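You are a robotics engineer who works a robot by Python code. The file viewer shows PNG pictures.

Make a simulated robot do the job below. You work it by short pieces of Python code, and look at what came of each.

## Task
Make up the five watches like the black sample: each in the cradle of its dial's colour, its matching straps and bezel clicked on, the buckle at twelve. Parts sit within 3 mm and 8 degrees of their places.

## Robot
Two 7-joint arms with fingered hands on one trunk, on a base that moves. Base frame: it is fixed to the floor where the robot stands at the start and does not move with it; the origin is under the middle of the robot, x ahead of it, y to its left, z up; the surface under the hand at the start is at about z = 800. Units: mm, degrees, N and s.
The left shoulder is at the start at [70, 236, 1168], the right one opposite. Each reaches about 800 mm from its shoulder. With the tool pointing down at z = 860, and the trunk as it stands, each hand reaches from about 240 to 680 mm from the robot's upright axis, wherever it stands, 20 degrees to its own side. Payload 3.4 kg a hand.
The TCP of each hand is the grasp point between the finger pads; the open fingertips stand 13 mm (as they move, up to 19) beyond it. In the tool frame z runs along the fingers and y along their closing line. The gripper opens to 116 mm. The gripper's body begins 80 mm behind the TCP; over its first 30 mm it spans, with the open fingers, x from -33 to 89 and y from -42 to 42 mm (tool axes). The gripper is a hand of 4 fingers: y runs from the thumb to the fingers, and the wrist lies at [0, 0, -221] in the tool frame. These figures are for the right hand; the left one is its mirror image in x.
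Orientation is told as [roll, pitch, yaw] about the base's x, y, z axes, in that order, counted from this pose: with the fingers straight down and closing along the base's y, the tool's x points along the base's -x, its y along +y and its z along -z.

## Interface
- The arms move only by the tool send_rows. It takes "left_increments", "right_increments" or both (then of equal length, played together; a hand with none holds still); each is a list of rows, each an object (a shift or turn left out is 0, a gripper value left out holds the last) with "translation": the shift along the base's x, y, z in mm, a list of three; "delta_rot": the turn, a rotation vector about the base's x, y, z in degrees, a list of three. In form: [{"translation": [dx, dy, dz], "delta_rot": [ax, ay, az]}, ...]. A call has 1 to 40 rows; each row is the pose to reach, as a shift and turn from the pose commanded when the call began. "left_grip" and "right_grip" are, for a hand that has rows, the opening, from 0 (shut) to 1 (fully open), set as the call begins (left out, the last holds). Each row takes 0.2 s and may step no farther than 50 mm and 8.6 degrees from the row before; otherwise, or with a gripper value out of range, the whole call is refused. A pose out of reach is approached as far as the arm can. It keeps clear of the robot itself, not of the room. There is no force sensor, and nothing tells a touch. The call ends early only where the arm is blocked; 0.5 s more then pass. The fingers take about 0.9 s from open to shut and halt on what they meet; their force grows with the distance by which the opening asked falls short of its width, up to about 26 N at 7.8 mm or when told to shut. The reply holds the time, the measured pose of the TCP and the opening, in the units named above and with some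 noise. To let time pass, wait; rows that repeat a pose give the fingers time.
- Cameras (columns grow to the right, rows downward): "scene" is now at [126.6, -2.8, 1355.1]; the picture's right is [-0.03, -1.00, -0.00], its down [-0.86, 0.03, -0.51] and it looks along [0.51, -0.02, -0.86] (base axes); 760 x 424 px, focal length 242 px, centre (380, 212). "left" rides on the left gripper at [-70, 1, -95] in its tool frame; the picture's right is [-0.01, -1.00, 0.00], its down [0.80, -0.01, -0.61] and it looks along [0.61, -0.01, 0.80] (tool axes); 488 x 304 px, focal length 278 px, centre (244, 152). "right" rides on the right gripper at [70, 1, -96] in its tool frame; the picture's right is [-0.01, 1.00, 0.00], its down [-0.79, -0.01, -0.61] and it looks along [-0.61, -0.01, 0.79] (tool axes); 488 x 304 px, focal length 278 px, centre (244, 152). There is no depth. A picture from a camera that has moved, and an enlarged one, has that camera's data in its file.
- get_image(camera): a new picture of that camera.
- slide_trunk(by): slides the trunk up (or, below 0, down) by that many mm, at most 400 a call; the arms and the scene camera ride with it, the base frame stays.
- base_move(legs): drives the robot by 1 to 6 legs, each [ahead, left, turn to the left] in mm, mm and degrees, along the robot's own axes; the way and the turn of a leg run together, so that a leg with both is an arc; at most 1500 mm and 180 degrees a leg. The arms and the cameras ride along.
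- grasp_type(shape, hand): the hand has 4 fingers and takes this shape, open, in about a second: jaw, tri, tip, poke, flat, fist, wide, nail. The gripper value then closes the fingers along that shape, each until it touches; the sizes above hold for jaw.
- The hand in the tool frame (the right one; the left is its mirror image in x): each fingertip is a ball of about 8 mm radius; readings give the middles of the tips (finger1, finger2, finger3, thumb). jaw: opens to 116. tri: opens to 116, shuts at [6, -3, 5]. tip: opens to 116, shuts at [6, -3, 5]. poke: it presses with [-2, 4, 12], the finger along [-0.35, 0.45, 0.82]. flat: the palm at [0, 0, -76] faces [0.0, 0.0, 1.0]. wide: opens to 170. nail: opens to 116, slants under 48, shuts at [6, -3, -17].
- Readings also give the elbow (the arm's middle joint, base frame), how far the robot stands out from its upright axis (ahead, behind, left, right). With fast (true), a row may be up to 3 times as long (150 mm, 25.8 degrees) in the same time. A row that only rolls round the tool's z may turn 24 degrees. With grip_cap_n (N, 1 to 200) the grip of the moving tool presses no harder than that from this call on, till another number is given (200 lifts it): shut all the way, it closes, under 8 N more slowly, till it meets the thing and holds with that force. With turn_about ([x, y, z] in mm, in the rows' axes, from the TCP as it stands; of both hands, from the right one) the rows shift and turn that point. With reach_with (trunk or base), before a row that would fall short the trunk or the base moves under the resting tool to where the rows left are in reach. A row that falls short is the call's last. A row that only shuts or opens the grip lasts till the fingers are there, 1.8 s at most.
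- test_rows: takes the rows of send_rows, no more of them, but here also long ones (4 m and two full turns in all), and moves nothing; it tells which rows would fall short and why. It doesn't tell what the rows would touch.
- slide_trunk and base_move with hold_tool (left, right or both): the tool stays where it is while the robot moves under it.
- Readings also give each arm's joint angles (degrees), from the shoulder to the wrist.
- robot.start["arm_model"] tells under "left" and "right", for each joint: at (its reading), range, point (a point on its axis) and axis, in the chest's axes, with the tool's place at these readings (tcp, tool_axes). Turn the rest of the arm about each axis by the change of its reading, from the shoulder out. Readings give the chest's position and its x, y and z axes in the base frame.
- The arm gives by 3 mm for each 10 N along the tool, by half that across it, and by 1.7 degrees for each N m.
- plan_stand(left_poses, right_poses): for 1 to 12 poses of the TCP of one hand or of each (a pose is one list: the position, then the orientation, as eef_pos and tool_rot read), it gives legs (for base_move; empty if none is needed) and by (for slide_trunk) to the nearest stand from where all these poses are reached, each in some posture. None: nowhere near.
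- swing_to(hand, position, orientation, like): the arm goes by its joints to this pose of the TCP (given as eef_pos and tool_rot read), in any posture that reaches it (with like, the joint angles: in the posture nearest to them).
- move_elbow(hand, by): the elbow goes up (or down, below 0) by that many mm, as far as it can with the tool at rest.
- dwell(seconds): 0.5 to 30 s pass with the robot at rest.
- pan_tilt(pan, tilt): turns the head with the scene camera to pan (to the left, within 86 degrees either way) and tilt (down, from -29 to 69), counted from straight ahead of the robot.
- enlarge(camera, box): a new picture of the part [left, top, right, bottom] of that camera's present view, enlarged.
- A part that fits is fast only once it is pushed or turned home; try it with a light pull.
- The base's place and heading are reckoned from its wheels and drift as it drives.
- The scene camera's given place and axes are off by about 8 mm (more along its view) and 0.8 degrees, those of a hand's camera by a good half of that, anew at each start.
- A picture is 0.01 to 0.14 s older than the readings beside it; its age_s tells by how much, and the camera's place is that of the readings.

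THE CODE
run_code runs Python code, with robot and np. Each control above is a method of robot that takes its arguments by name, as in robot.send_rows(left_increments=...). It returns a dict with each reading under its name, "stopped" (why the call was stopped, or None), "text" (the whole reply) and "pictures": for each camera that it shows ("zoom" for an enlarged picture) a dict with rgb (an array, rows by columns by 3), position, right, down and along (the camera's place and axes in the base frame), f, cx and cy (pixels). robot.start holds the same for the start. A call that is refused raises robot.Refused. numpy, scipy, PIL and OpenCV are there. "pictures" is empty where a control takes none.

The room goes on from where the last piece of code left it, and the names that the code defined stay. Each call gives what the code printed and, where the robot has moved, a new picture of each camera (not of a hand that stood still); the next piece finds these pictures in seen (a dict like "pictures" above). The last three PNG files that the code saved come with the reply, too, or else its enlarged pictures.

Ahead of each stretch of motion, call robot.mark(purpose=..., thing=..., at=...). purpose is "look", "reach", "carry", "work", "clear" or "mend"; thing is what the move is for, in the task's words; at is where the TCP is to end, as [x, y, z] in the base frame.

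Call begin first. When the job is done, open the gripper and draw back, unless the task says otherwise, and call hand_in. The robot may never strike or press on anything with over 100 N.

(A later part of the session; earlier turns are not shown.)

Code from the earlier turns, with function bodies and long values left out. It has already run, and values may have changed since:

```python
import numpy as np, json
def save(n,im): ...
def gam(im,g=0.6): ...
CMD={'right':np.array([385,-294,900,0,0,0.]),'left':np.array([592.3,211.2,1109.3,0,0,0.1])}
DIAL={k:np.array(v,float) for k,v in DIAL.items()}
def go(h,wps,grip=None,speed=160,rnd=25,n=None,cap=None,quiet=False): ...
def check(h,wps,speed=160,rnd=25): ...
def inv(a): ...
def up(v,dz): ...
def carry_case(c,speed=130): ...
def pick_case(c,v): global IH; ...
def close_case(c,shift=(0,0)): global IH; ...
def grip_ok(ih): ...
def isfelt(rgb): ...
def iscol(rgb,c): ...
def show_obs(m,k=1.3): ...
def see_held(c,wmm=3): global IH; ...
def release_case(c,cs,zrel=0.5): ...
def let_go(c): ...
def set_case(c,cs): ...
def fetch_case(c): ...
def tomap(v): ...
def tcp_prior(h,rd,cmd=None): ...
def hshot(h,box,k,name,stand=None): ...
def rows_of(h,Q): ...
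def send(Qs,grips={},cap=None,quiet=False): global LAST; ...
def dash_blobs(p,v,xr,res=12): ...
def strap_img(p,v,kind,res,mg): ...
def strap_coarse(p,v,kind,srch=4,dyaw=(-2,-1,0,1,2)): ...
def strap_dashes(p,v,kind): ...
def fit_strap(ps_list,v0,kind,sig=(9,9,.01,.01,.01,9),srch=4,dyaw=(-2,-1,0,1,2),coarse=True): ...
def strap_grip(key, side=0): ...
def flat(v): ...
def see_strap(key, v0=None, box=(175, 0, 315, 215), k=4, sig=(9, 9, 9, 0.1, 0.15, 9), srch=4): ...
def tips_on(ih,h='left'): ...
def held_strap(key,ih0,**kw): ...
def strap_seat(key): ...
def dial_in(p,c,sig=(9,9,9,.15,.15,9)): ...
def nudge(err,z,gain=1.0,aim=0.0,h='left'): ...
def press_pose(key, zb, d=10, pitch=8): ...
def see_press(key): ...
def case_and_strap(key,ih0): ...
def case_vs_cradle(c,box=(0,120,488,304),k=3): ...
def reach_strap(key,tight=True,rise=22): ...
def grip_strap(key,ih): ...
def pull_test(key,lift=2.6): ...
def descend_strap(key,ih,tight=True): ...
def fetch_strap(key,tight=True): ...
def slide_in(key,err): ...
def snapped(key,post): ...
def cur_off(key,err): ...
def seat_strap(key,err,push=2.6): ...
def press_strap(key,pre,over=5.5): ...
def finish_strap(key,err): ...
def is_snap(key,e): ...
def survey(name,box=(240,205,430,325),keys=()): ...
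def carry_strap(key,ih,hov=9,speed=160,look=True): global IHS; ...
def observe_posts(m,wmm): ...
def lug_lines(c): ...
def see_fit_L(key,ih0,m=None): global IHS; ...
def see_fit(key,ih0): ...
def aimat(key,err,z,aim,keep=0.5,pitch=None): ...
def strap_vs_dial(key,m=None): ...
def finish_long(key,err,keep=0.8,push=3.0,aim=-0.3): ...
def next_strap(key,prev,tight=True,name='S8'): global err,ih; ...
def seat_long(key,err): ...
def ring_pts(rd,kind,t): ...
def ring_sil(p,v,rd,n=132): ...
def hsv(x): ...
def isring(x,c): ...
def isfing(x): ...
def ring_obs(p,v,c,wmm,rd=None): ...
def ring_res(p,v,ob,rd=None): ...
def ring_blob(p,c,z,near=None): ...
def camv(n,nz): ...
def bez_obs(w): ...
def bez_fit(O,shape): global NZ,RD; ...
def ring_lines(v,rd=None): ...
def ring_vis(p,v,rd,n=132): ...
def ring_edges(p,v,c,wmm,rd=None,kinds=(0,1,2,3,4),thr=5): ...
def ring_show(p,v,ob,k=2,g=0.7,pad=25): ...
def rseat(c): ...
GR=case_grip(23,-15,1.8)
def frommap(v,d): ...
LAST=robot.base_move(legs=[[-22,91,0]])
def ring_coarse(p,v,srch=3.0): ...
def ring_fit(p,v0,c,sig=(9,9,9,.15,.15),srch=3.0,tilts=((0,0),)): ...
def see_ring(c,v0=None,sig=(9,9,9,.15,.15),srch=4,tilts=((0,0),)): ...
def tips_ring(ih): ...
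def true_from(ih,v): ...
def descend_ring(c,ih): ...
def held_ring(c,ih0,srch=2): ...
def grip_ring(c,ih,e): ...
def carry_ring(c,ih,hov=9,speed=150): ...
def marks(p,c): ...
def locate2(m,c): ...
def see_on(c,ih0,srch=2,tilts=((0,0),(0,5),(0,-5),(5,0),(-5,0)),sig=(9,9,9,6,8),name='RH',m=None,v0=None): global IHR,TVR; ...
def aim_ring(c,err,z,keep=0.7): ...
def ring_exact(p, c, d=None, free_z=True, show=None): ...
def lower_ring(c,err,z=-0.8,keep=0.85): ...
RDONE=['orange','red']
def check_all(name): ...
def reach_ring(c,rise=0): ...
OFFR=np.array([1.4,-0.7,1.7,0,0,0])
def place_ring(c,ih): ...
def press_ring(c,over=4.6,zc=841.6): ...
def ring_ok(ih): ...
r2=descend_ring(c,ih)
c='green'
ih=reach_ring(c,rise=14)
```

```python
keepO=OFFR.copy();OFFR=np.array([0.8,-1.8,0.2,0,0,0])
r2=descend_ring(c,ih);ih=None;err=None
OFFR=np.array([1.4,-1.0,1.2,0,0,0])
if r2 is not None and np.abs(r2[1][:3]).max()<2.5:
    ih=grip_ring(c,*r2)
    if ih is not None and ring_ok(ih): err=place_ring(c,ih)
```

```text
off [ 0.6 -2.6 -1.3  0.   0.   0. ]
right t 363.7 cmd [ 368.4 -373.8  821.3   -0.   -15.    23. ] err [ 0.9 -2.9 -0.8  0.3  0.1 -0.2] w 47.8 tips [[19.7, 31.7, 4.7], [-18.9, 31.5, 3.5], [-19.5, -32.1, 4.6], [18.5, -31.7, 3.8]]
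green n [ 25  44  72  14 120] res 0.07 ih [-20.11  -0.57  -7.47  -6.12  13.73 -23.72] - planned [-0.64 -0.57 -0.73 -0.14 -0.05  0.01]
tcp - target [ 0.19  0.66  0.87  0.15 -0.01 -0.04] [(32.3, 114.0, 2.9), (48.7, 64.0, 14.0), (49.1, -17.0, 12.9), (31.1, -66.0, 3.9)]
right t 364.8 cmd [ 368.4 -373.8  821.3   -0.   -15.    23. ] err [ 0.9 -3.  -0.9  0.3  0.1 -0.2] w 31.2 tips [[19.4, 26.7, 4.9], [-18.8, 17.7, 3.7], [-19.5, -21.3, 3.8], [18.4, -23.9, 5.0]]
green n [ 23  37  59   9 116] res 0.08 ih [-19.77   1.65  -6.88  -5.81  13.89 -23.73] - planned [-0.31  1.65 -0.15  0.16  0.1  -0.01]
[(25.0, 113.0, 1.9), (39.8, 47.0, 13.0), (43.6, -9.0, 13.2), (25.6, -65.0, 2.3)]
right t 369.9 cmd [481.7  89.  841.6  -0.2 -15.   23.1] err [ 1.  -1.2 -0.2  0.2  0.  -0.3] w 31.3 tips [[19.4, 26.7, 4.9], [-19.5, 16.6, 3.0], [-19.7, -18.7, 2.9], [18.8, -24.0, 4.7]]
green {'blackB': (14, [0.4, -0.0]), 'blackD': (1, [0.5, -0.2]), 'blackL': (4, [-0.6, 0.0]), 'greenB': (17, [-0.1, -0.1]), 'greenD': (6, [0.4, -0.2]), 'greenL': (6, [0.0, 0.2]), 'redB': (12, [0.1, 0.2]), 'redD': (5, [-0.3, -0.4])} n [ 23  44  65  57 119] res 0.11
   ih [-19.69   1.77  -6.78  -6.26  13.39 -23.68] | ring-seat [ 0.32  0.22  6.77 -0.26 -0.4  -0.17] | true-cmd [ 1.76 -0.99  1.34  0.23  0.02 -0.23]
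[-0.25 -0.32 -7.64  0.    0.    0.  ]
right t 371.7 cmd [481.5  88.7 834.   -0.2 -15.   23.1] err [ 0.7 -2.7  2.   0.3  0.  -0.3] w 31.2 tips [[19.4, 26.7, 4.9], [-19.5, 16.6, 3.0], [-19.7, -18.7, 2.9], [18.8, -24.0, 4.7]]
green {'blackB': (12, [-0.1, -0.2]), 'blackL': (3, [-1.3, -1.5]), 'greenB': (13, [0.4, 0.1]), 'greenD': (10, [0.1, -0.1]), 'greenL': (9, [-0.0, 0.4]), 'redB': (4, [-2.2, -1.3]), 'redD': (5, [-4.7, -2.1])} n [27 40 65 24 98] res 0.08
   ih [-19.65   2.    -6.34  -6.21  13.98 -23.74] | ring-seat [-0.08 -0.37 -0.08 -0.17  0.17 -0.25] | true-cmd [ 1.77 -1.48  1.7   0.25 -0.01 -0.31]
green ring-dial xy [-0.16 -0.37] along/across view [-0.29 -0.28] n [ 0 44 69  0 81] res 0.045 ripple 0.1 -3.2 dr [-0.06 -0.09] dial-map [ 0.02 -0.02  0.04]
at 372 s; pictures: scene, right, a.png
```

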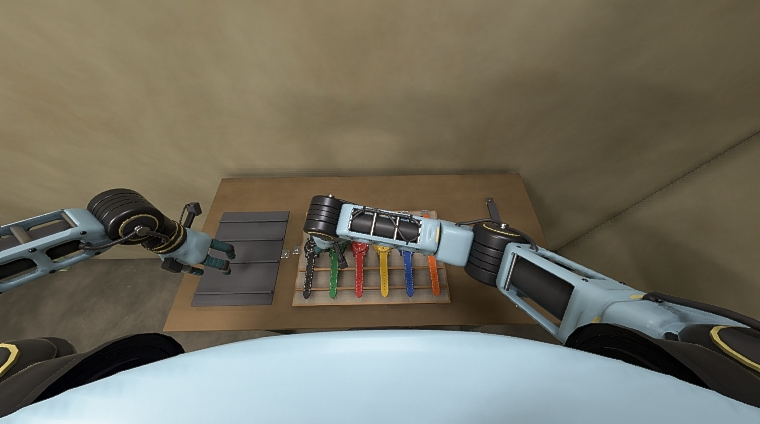

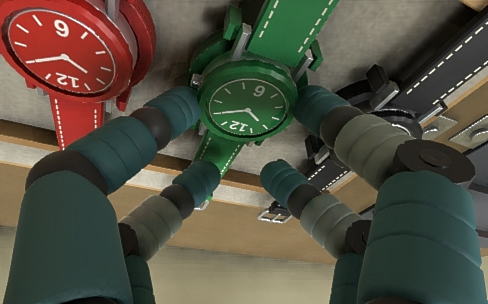

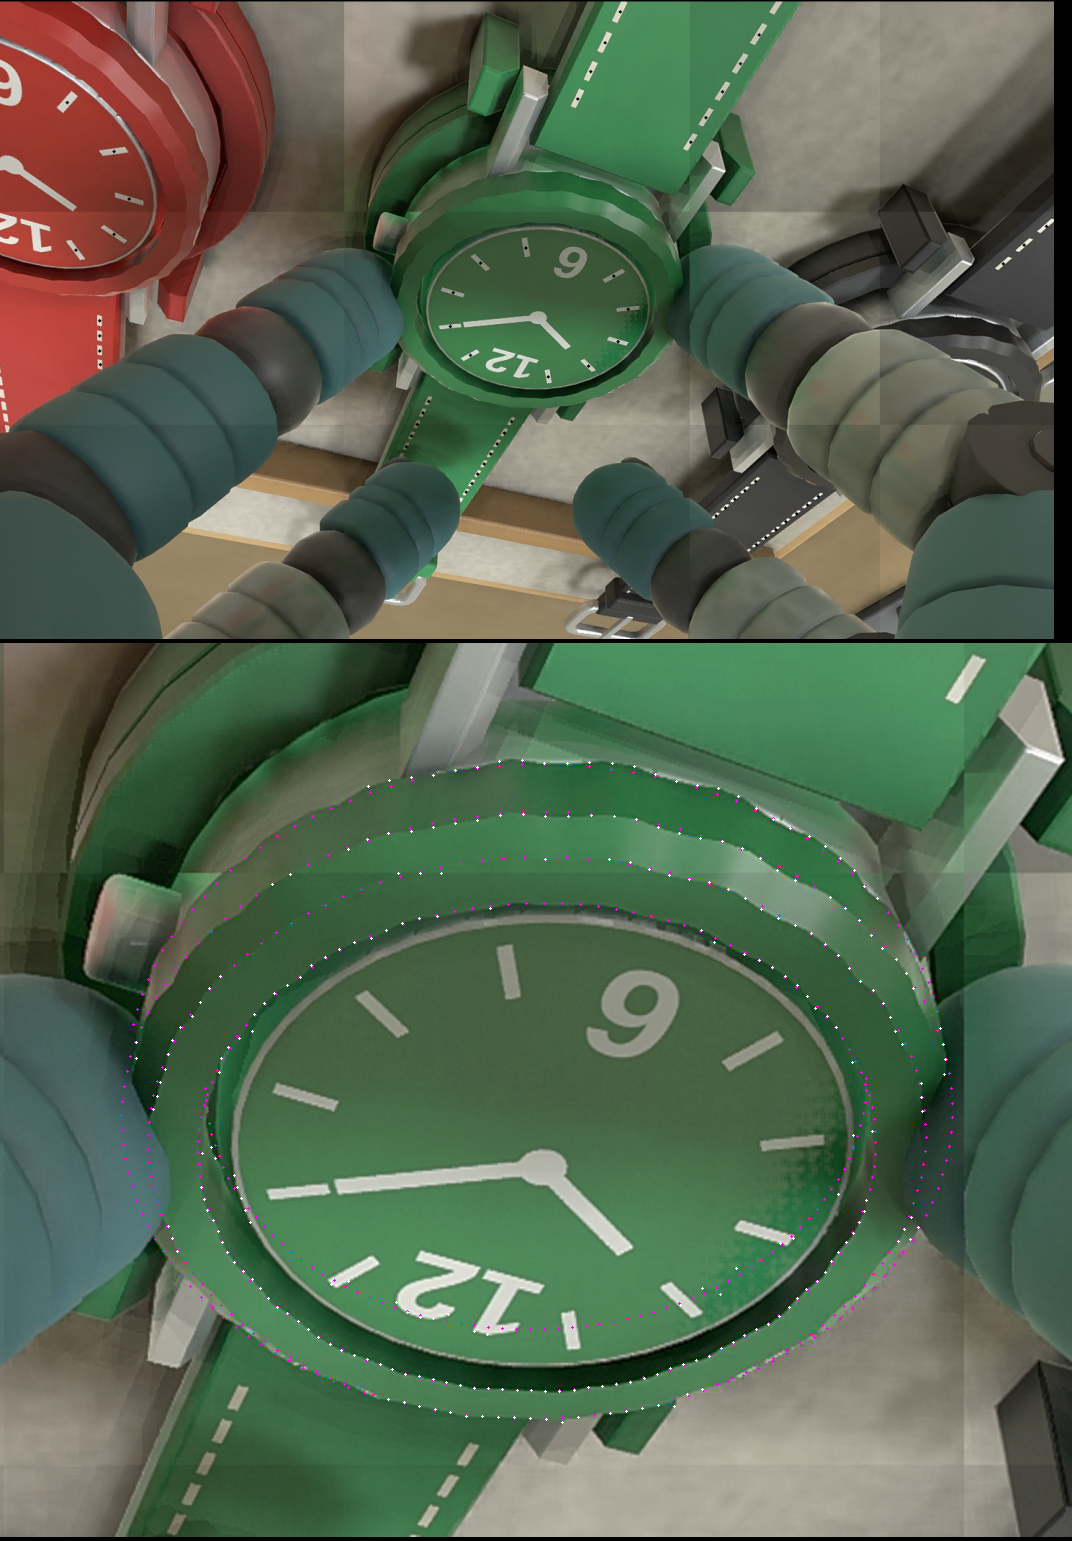

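```python
press_ring(c);RDONE.append('green')
Pk=np.array([420,-300,920,0,0,10.])
wp=[up(CMD['right'],28),np.r_[445,-120,910,0,0,18],Pk]
tx=check('right',wp,speed=190,rnd=22);print(tx[:60])
robot.mark(purpose='clear',thing='the five finished watches',at=[420.,-300.,920.])
go('right',wp,grip=70,speed=190,rnd=22)
m=check_all('S16');save('a.png',gam(m['rgb'],0.8))
```

```text
right t 372.8 cmd [481.5  88.7 834.8  -0.2 -15.   23.1] err [-0.4 -1.9 -1.   0.3  0.  -0.3] w 43.5 tips [[19.0, 29.5, 5.0], [-18.9, 29.3, 4.6], [-19.3, -28.9, 4.8], [19.2, -30.1, 3.8]]
right t 374.5 cmd [465.3  83.4 846.6   0.    0.   23. ] err [ 0.4 -3.4 -0.6  0.  -0.2 -0.3] w 44.0 tips [[19.0, 29.5, 5.0], [-18.9, 29.3, 4.6], [-19.3, -28.9, 4.8], [19.2, -30.1, 3.8]]
right t 377.7 cmd [465.3  83.4 837.    0.    0.   23. ] err [-0.4 -3.1  3.8  0.  -0.4 -0.2] w 0.0 tips [[19.0, 6.3, 2.7], [-18.8, 3.6, 3.8], [-19.6, -8.0, 3.7], [18.8, -4.8, 3.1]]
give [-0.4 -3.1  3.8]
right t 378.6 cmd [465.3  83.4 847.6   0.    0.   23. ] err [ 0.3 -2.  -1.3  0.  -0.1 -0.2] w 0.0 tips [[19.0, 6.3, 2.7], [-18.8, 3.6, 3.8], [-19.6, -8.0, 3.7], [18.8, -4.8, 3.1]]
every row is in reach
right fingertips at the last pose, as 
right t 382.1 cmd [ 420. -300.  920.    0.    0.   10.] err [-0.7 -2.3  1.6  0.4 -0.4 -0.2] w 69.1 tips [[19.6, 42.8, 4.7], [-18.8, 43.1, 4.8], [-19.0, -43.3, 5.2], [18.6, -42.9, 4.7]]
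({'black': 10}, {'green': 26, 'red': 41, 'yellow': 38, 'blue': 37, 'orange': 41})
S16 [-0.17 -0.03 -0.08  0.01 -0.   -0.01] 0.17
black case - seat [ 0.03 -0.02 -0.  ] 10 0.08 | B [-0.01 -0.02  0.01] 30 | L [0.03 0.01 0.01] 56 
green case - seat [ 0.27 -0.16 -0.21] 10 0.1 | B [ 0.01 -0.01  0.23] 30 | L [0.05 0.   0.47] 56 
red case - seat [ 0.45 -0.39  0.19] 10 0.08 | B [ 0.    0.05 -0.57] 30 | L [0.02 0.02 0.18] 56 
yellow case - seat [ 0.37 -0.1   0.53] 10 0.06 | B [ 0.    0.03 -0.22] 30 | L [ 0.02  0.01 -0.03] 56 
blue case - seat [ 0.04 -0.43  0.19] 10 0.06 | B [ 0.   -0.01 -0.43] 30 | L [ 0.02 -0.05 -0.58] 56 
orange case - seat [ 0.41 -0.43  0.18] 10 0.07 | B [ 0.02 -0.06  0.93] 30 | L [ 0.03 -0.02 -0.15] 56 
orange ring-dial xy [-0.01 -0.05] along/across view [ 0.02 -0.05] n [  0  88 106   0  74] res 0.06 ripple 0.08 -3.8 dr [-0.04 -0.04] dial-map [-0. -0. -0.]
red ring-dial xy [-0.01 -0.02] along/across view [-0.02 -0.02] n [  0  71 112   0  65] res 0.048 ripple 0.07 -2.4 dr [-0.05 -0.03] dial-map [-0. -0.  0.]
blue ring-dial xy [-0.01 -0.05] along/across view [ 0.   -0.05] n [  0  86 115   0  67] res 0.072 ripple 0.07 -4.2 dr [-0.05 -0.02] dial-map [ 0. -0. -0.]
yellow ring-dial xy [-0.01 -0.05] along/across view [-0.01 -0.05] n [  0  79 110   0  83] res 0.05 ripple 0.08 -3.7 dr [-0.04 -0.05] dial-map [ 0.  0. -0.]
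green ring-dial xy [-0.01 -0.05] along/across view [-0.03 -0.04] n [  0  75 110   0  66] res 0.045 ripple 0.08 -2.1 dr [-0.04 -0.04] dial-map [ 0. -0.  0.]
at 382 s; pictures: scene, right, b.png, a.png
```

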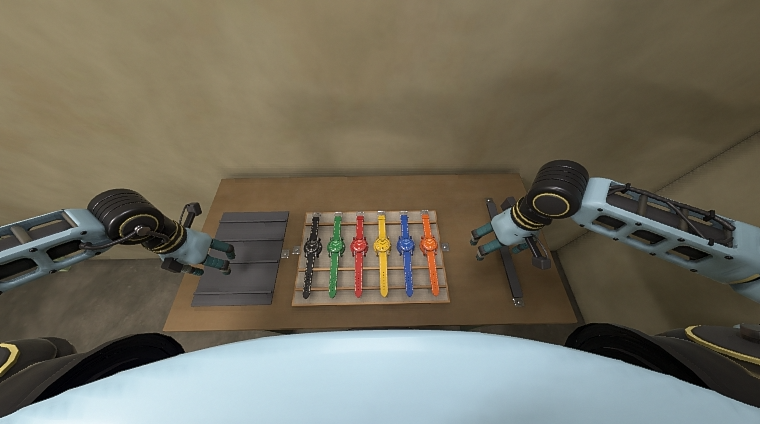

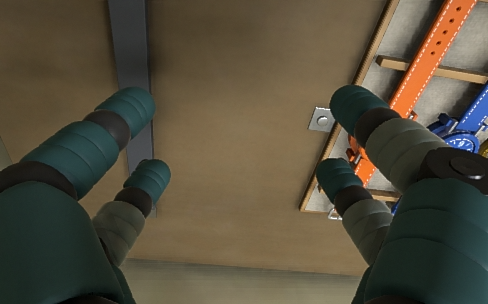

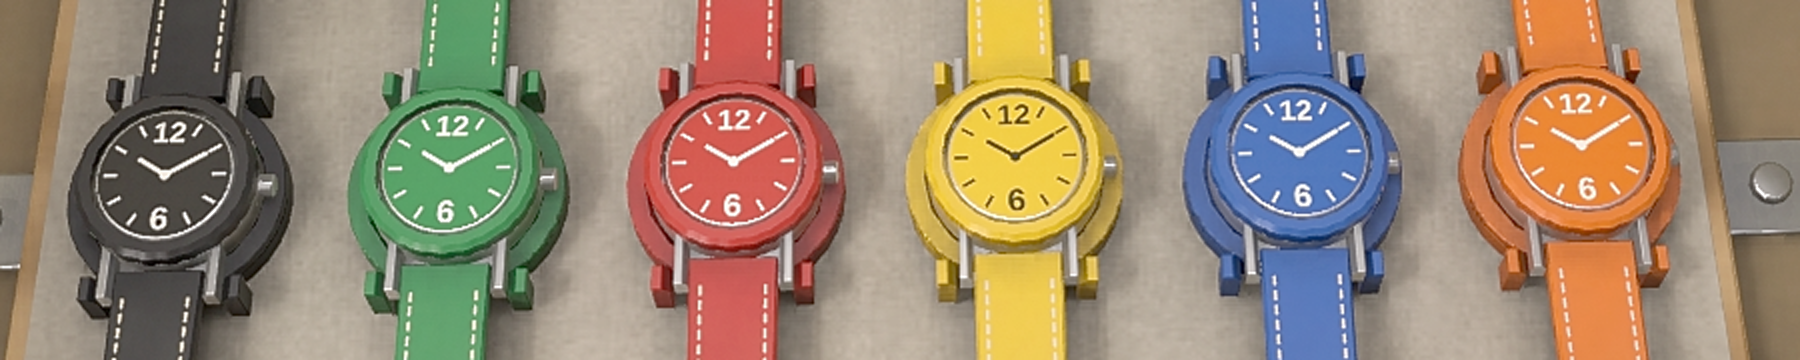

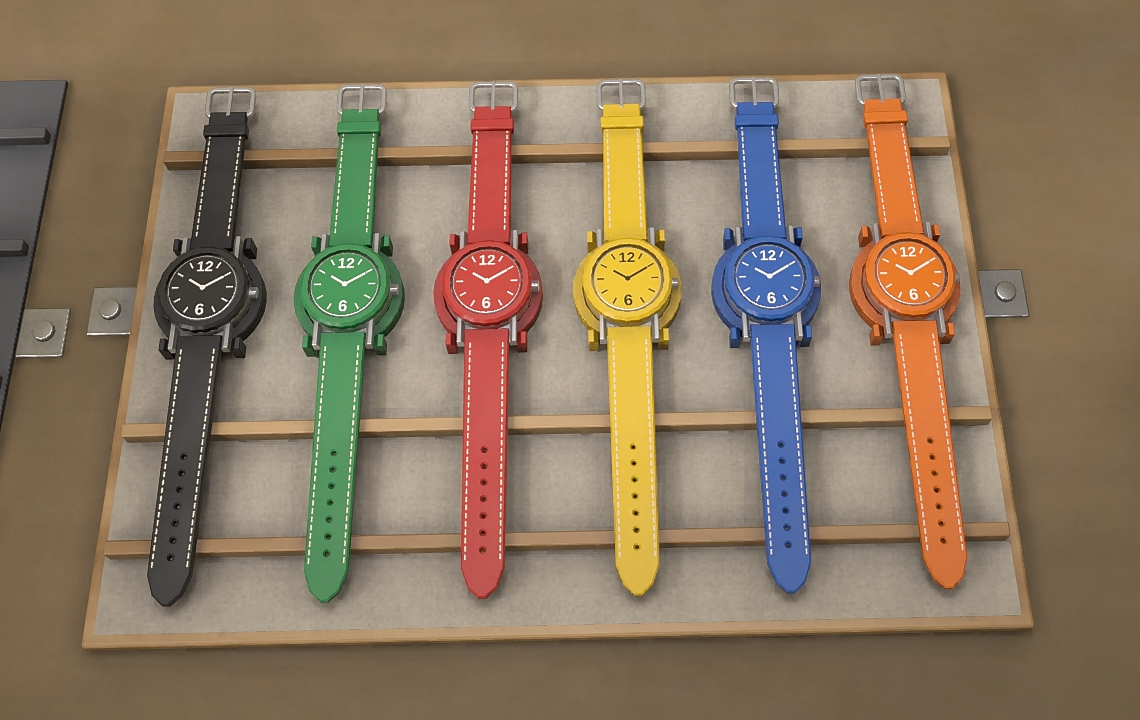

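Request:
hand_in()

```text
Handed in.
```

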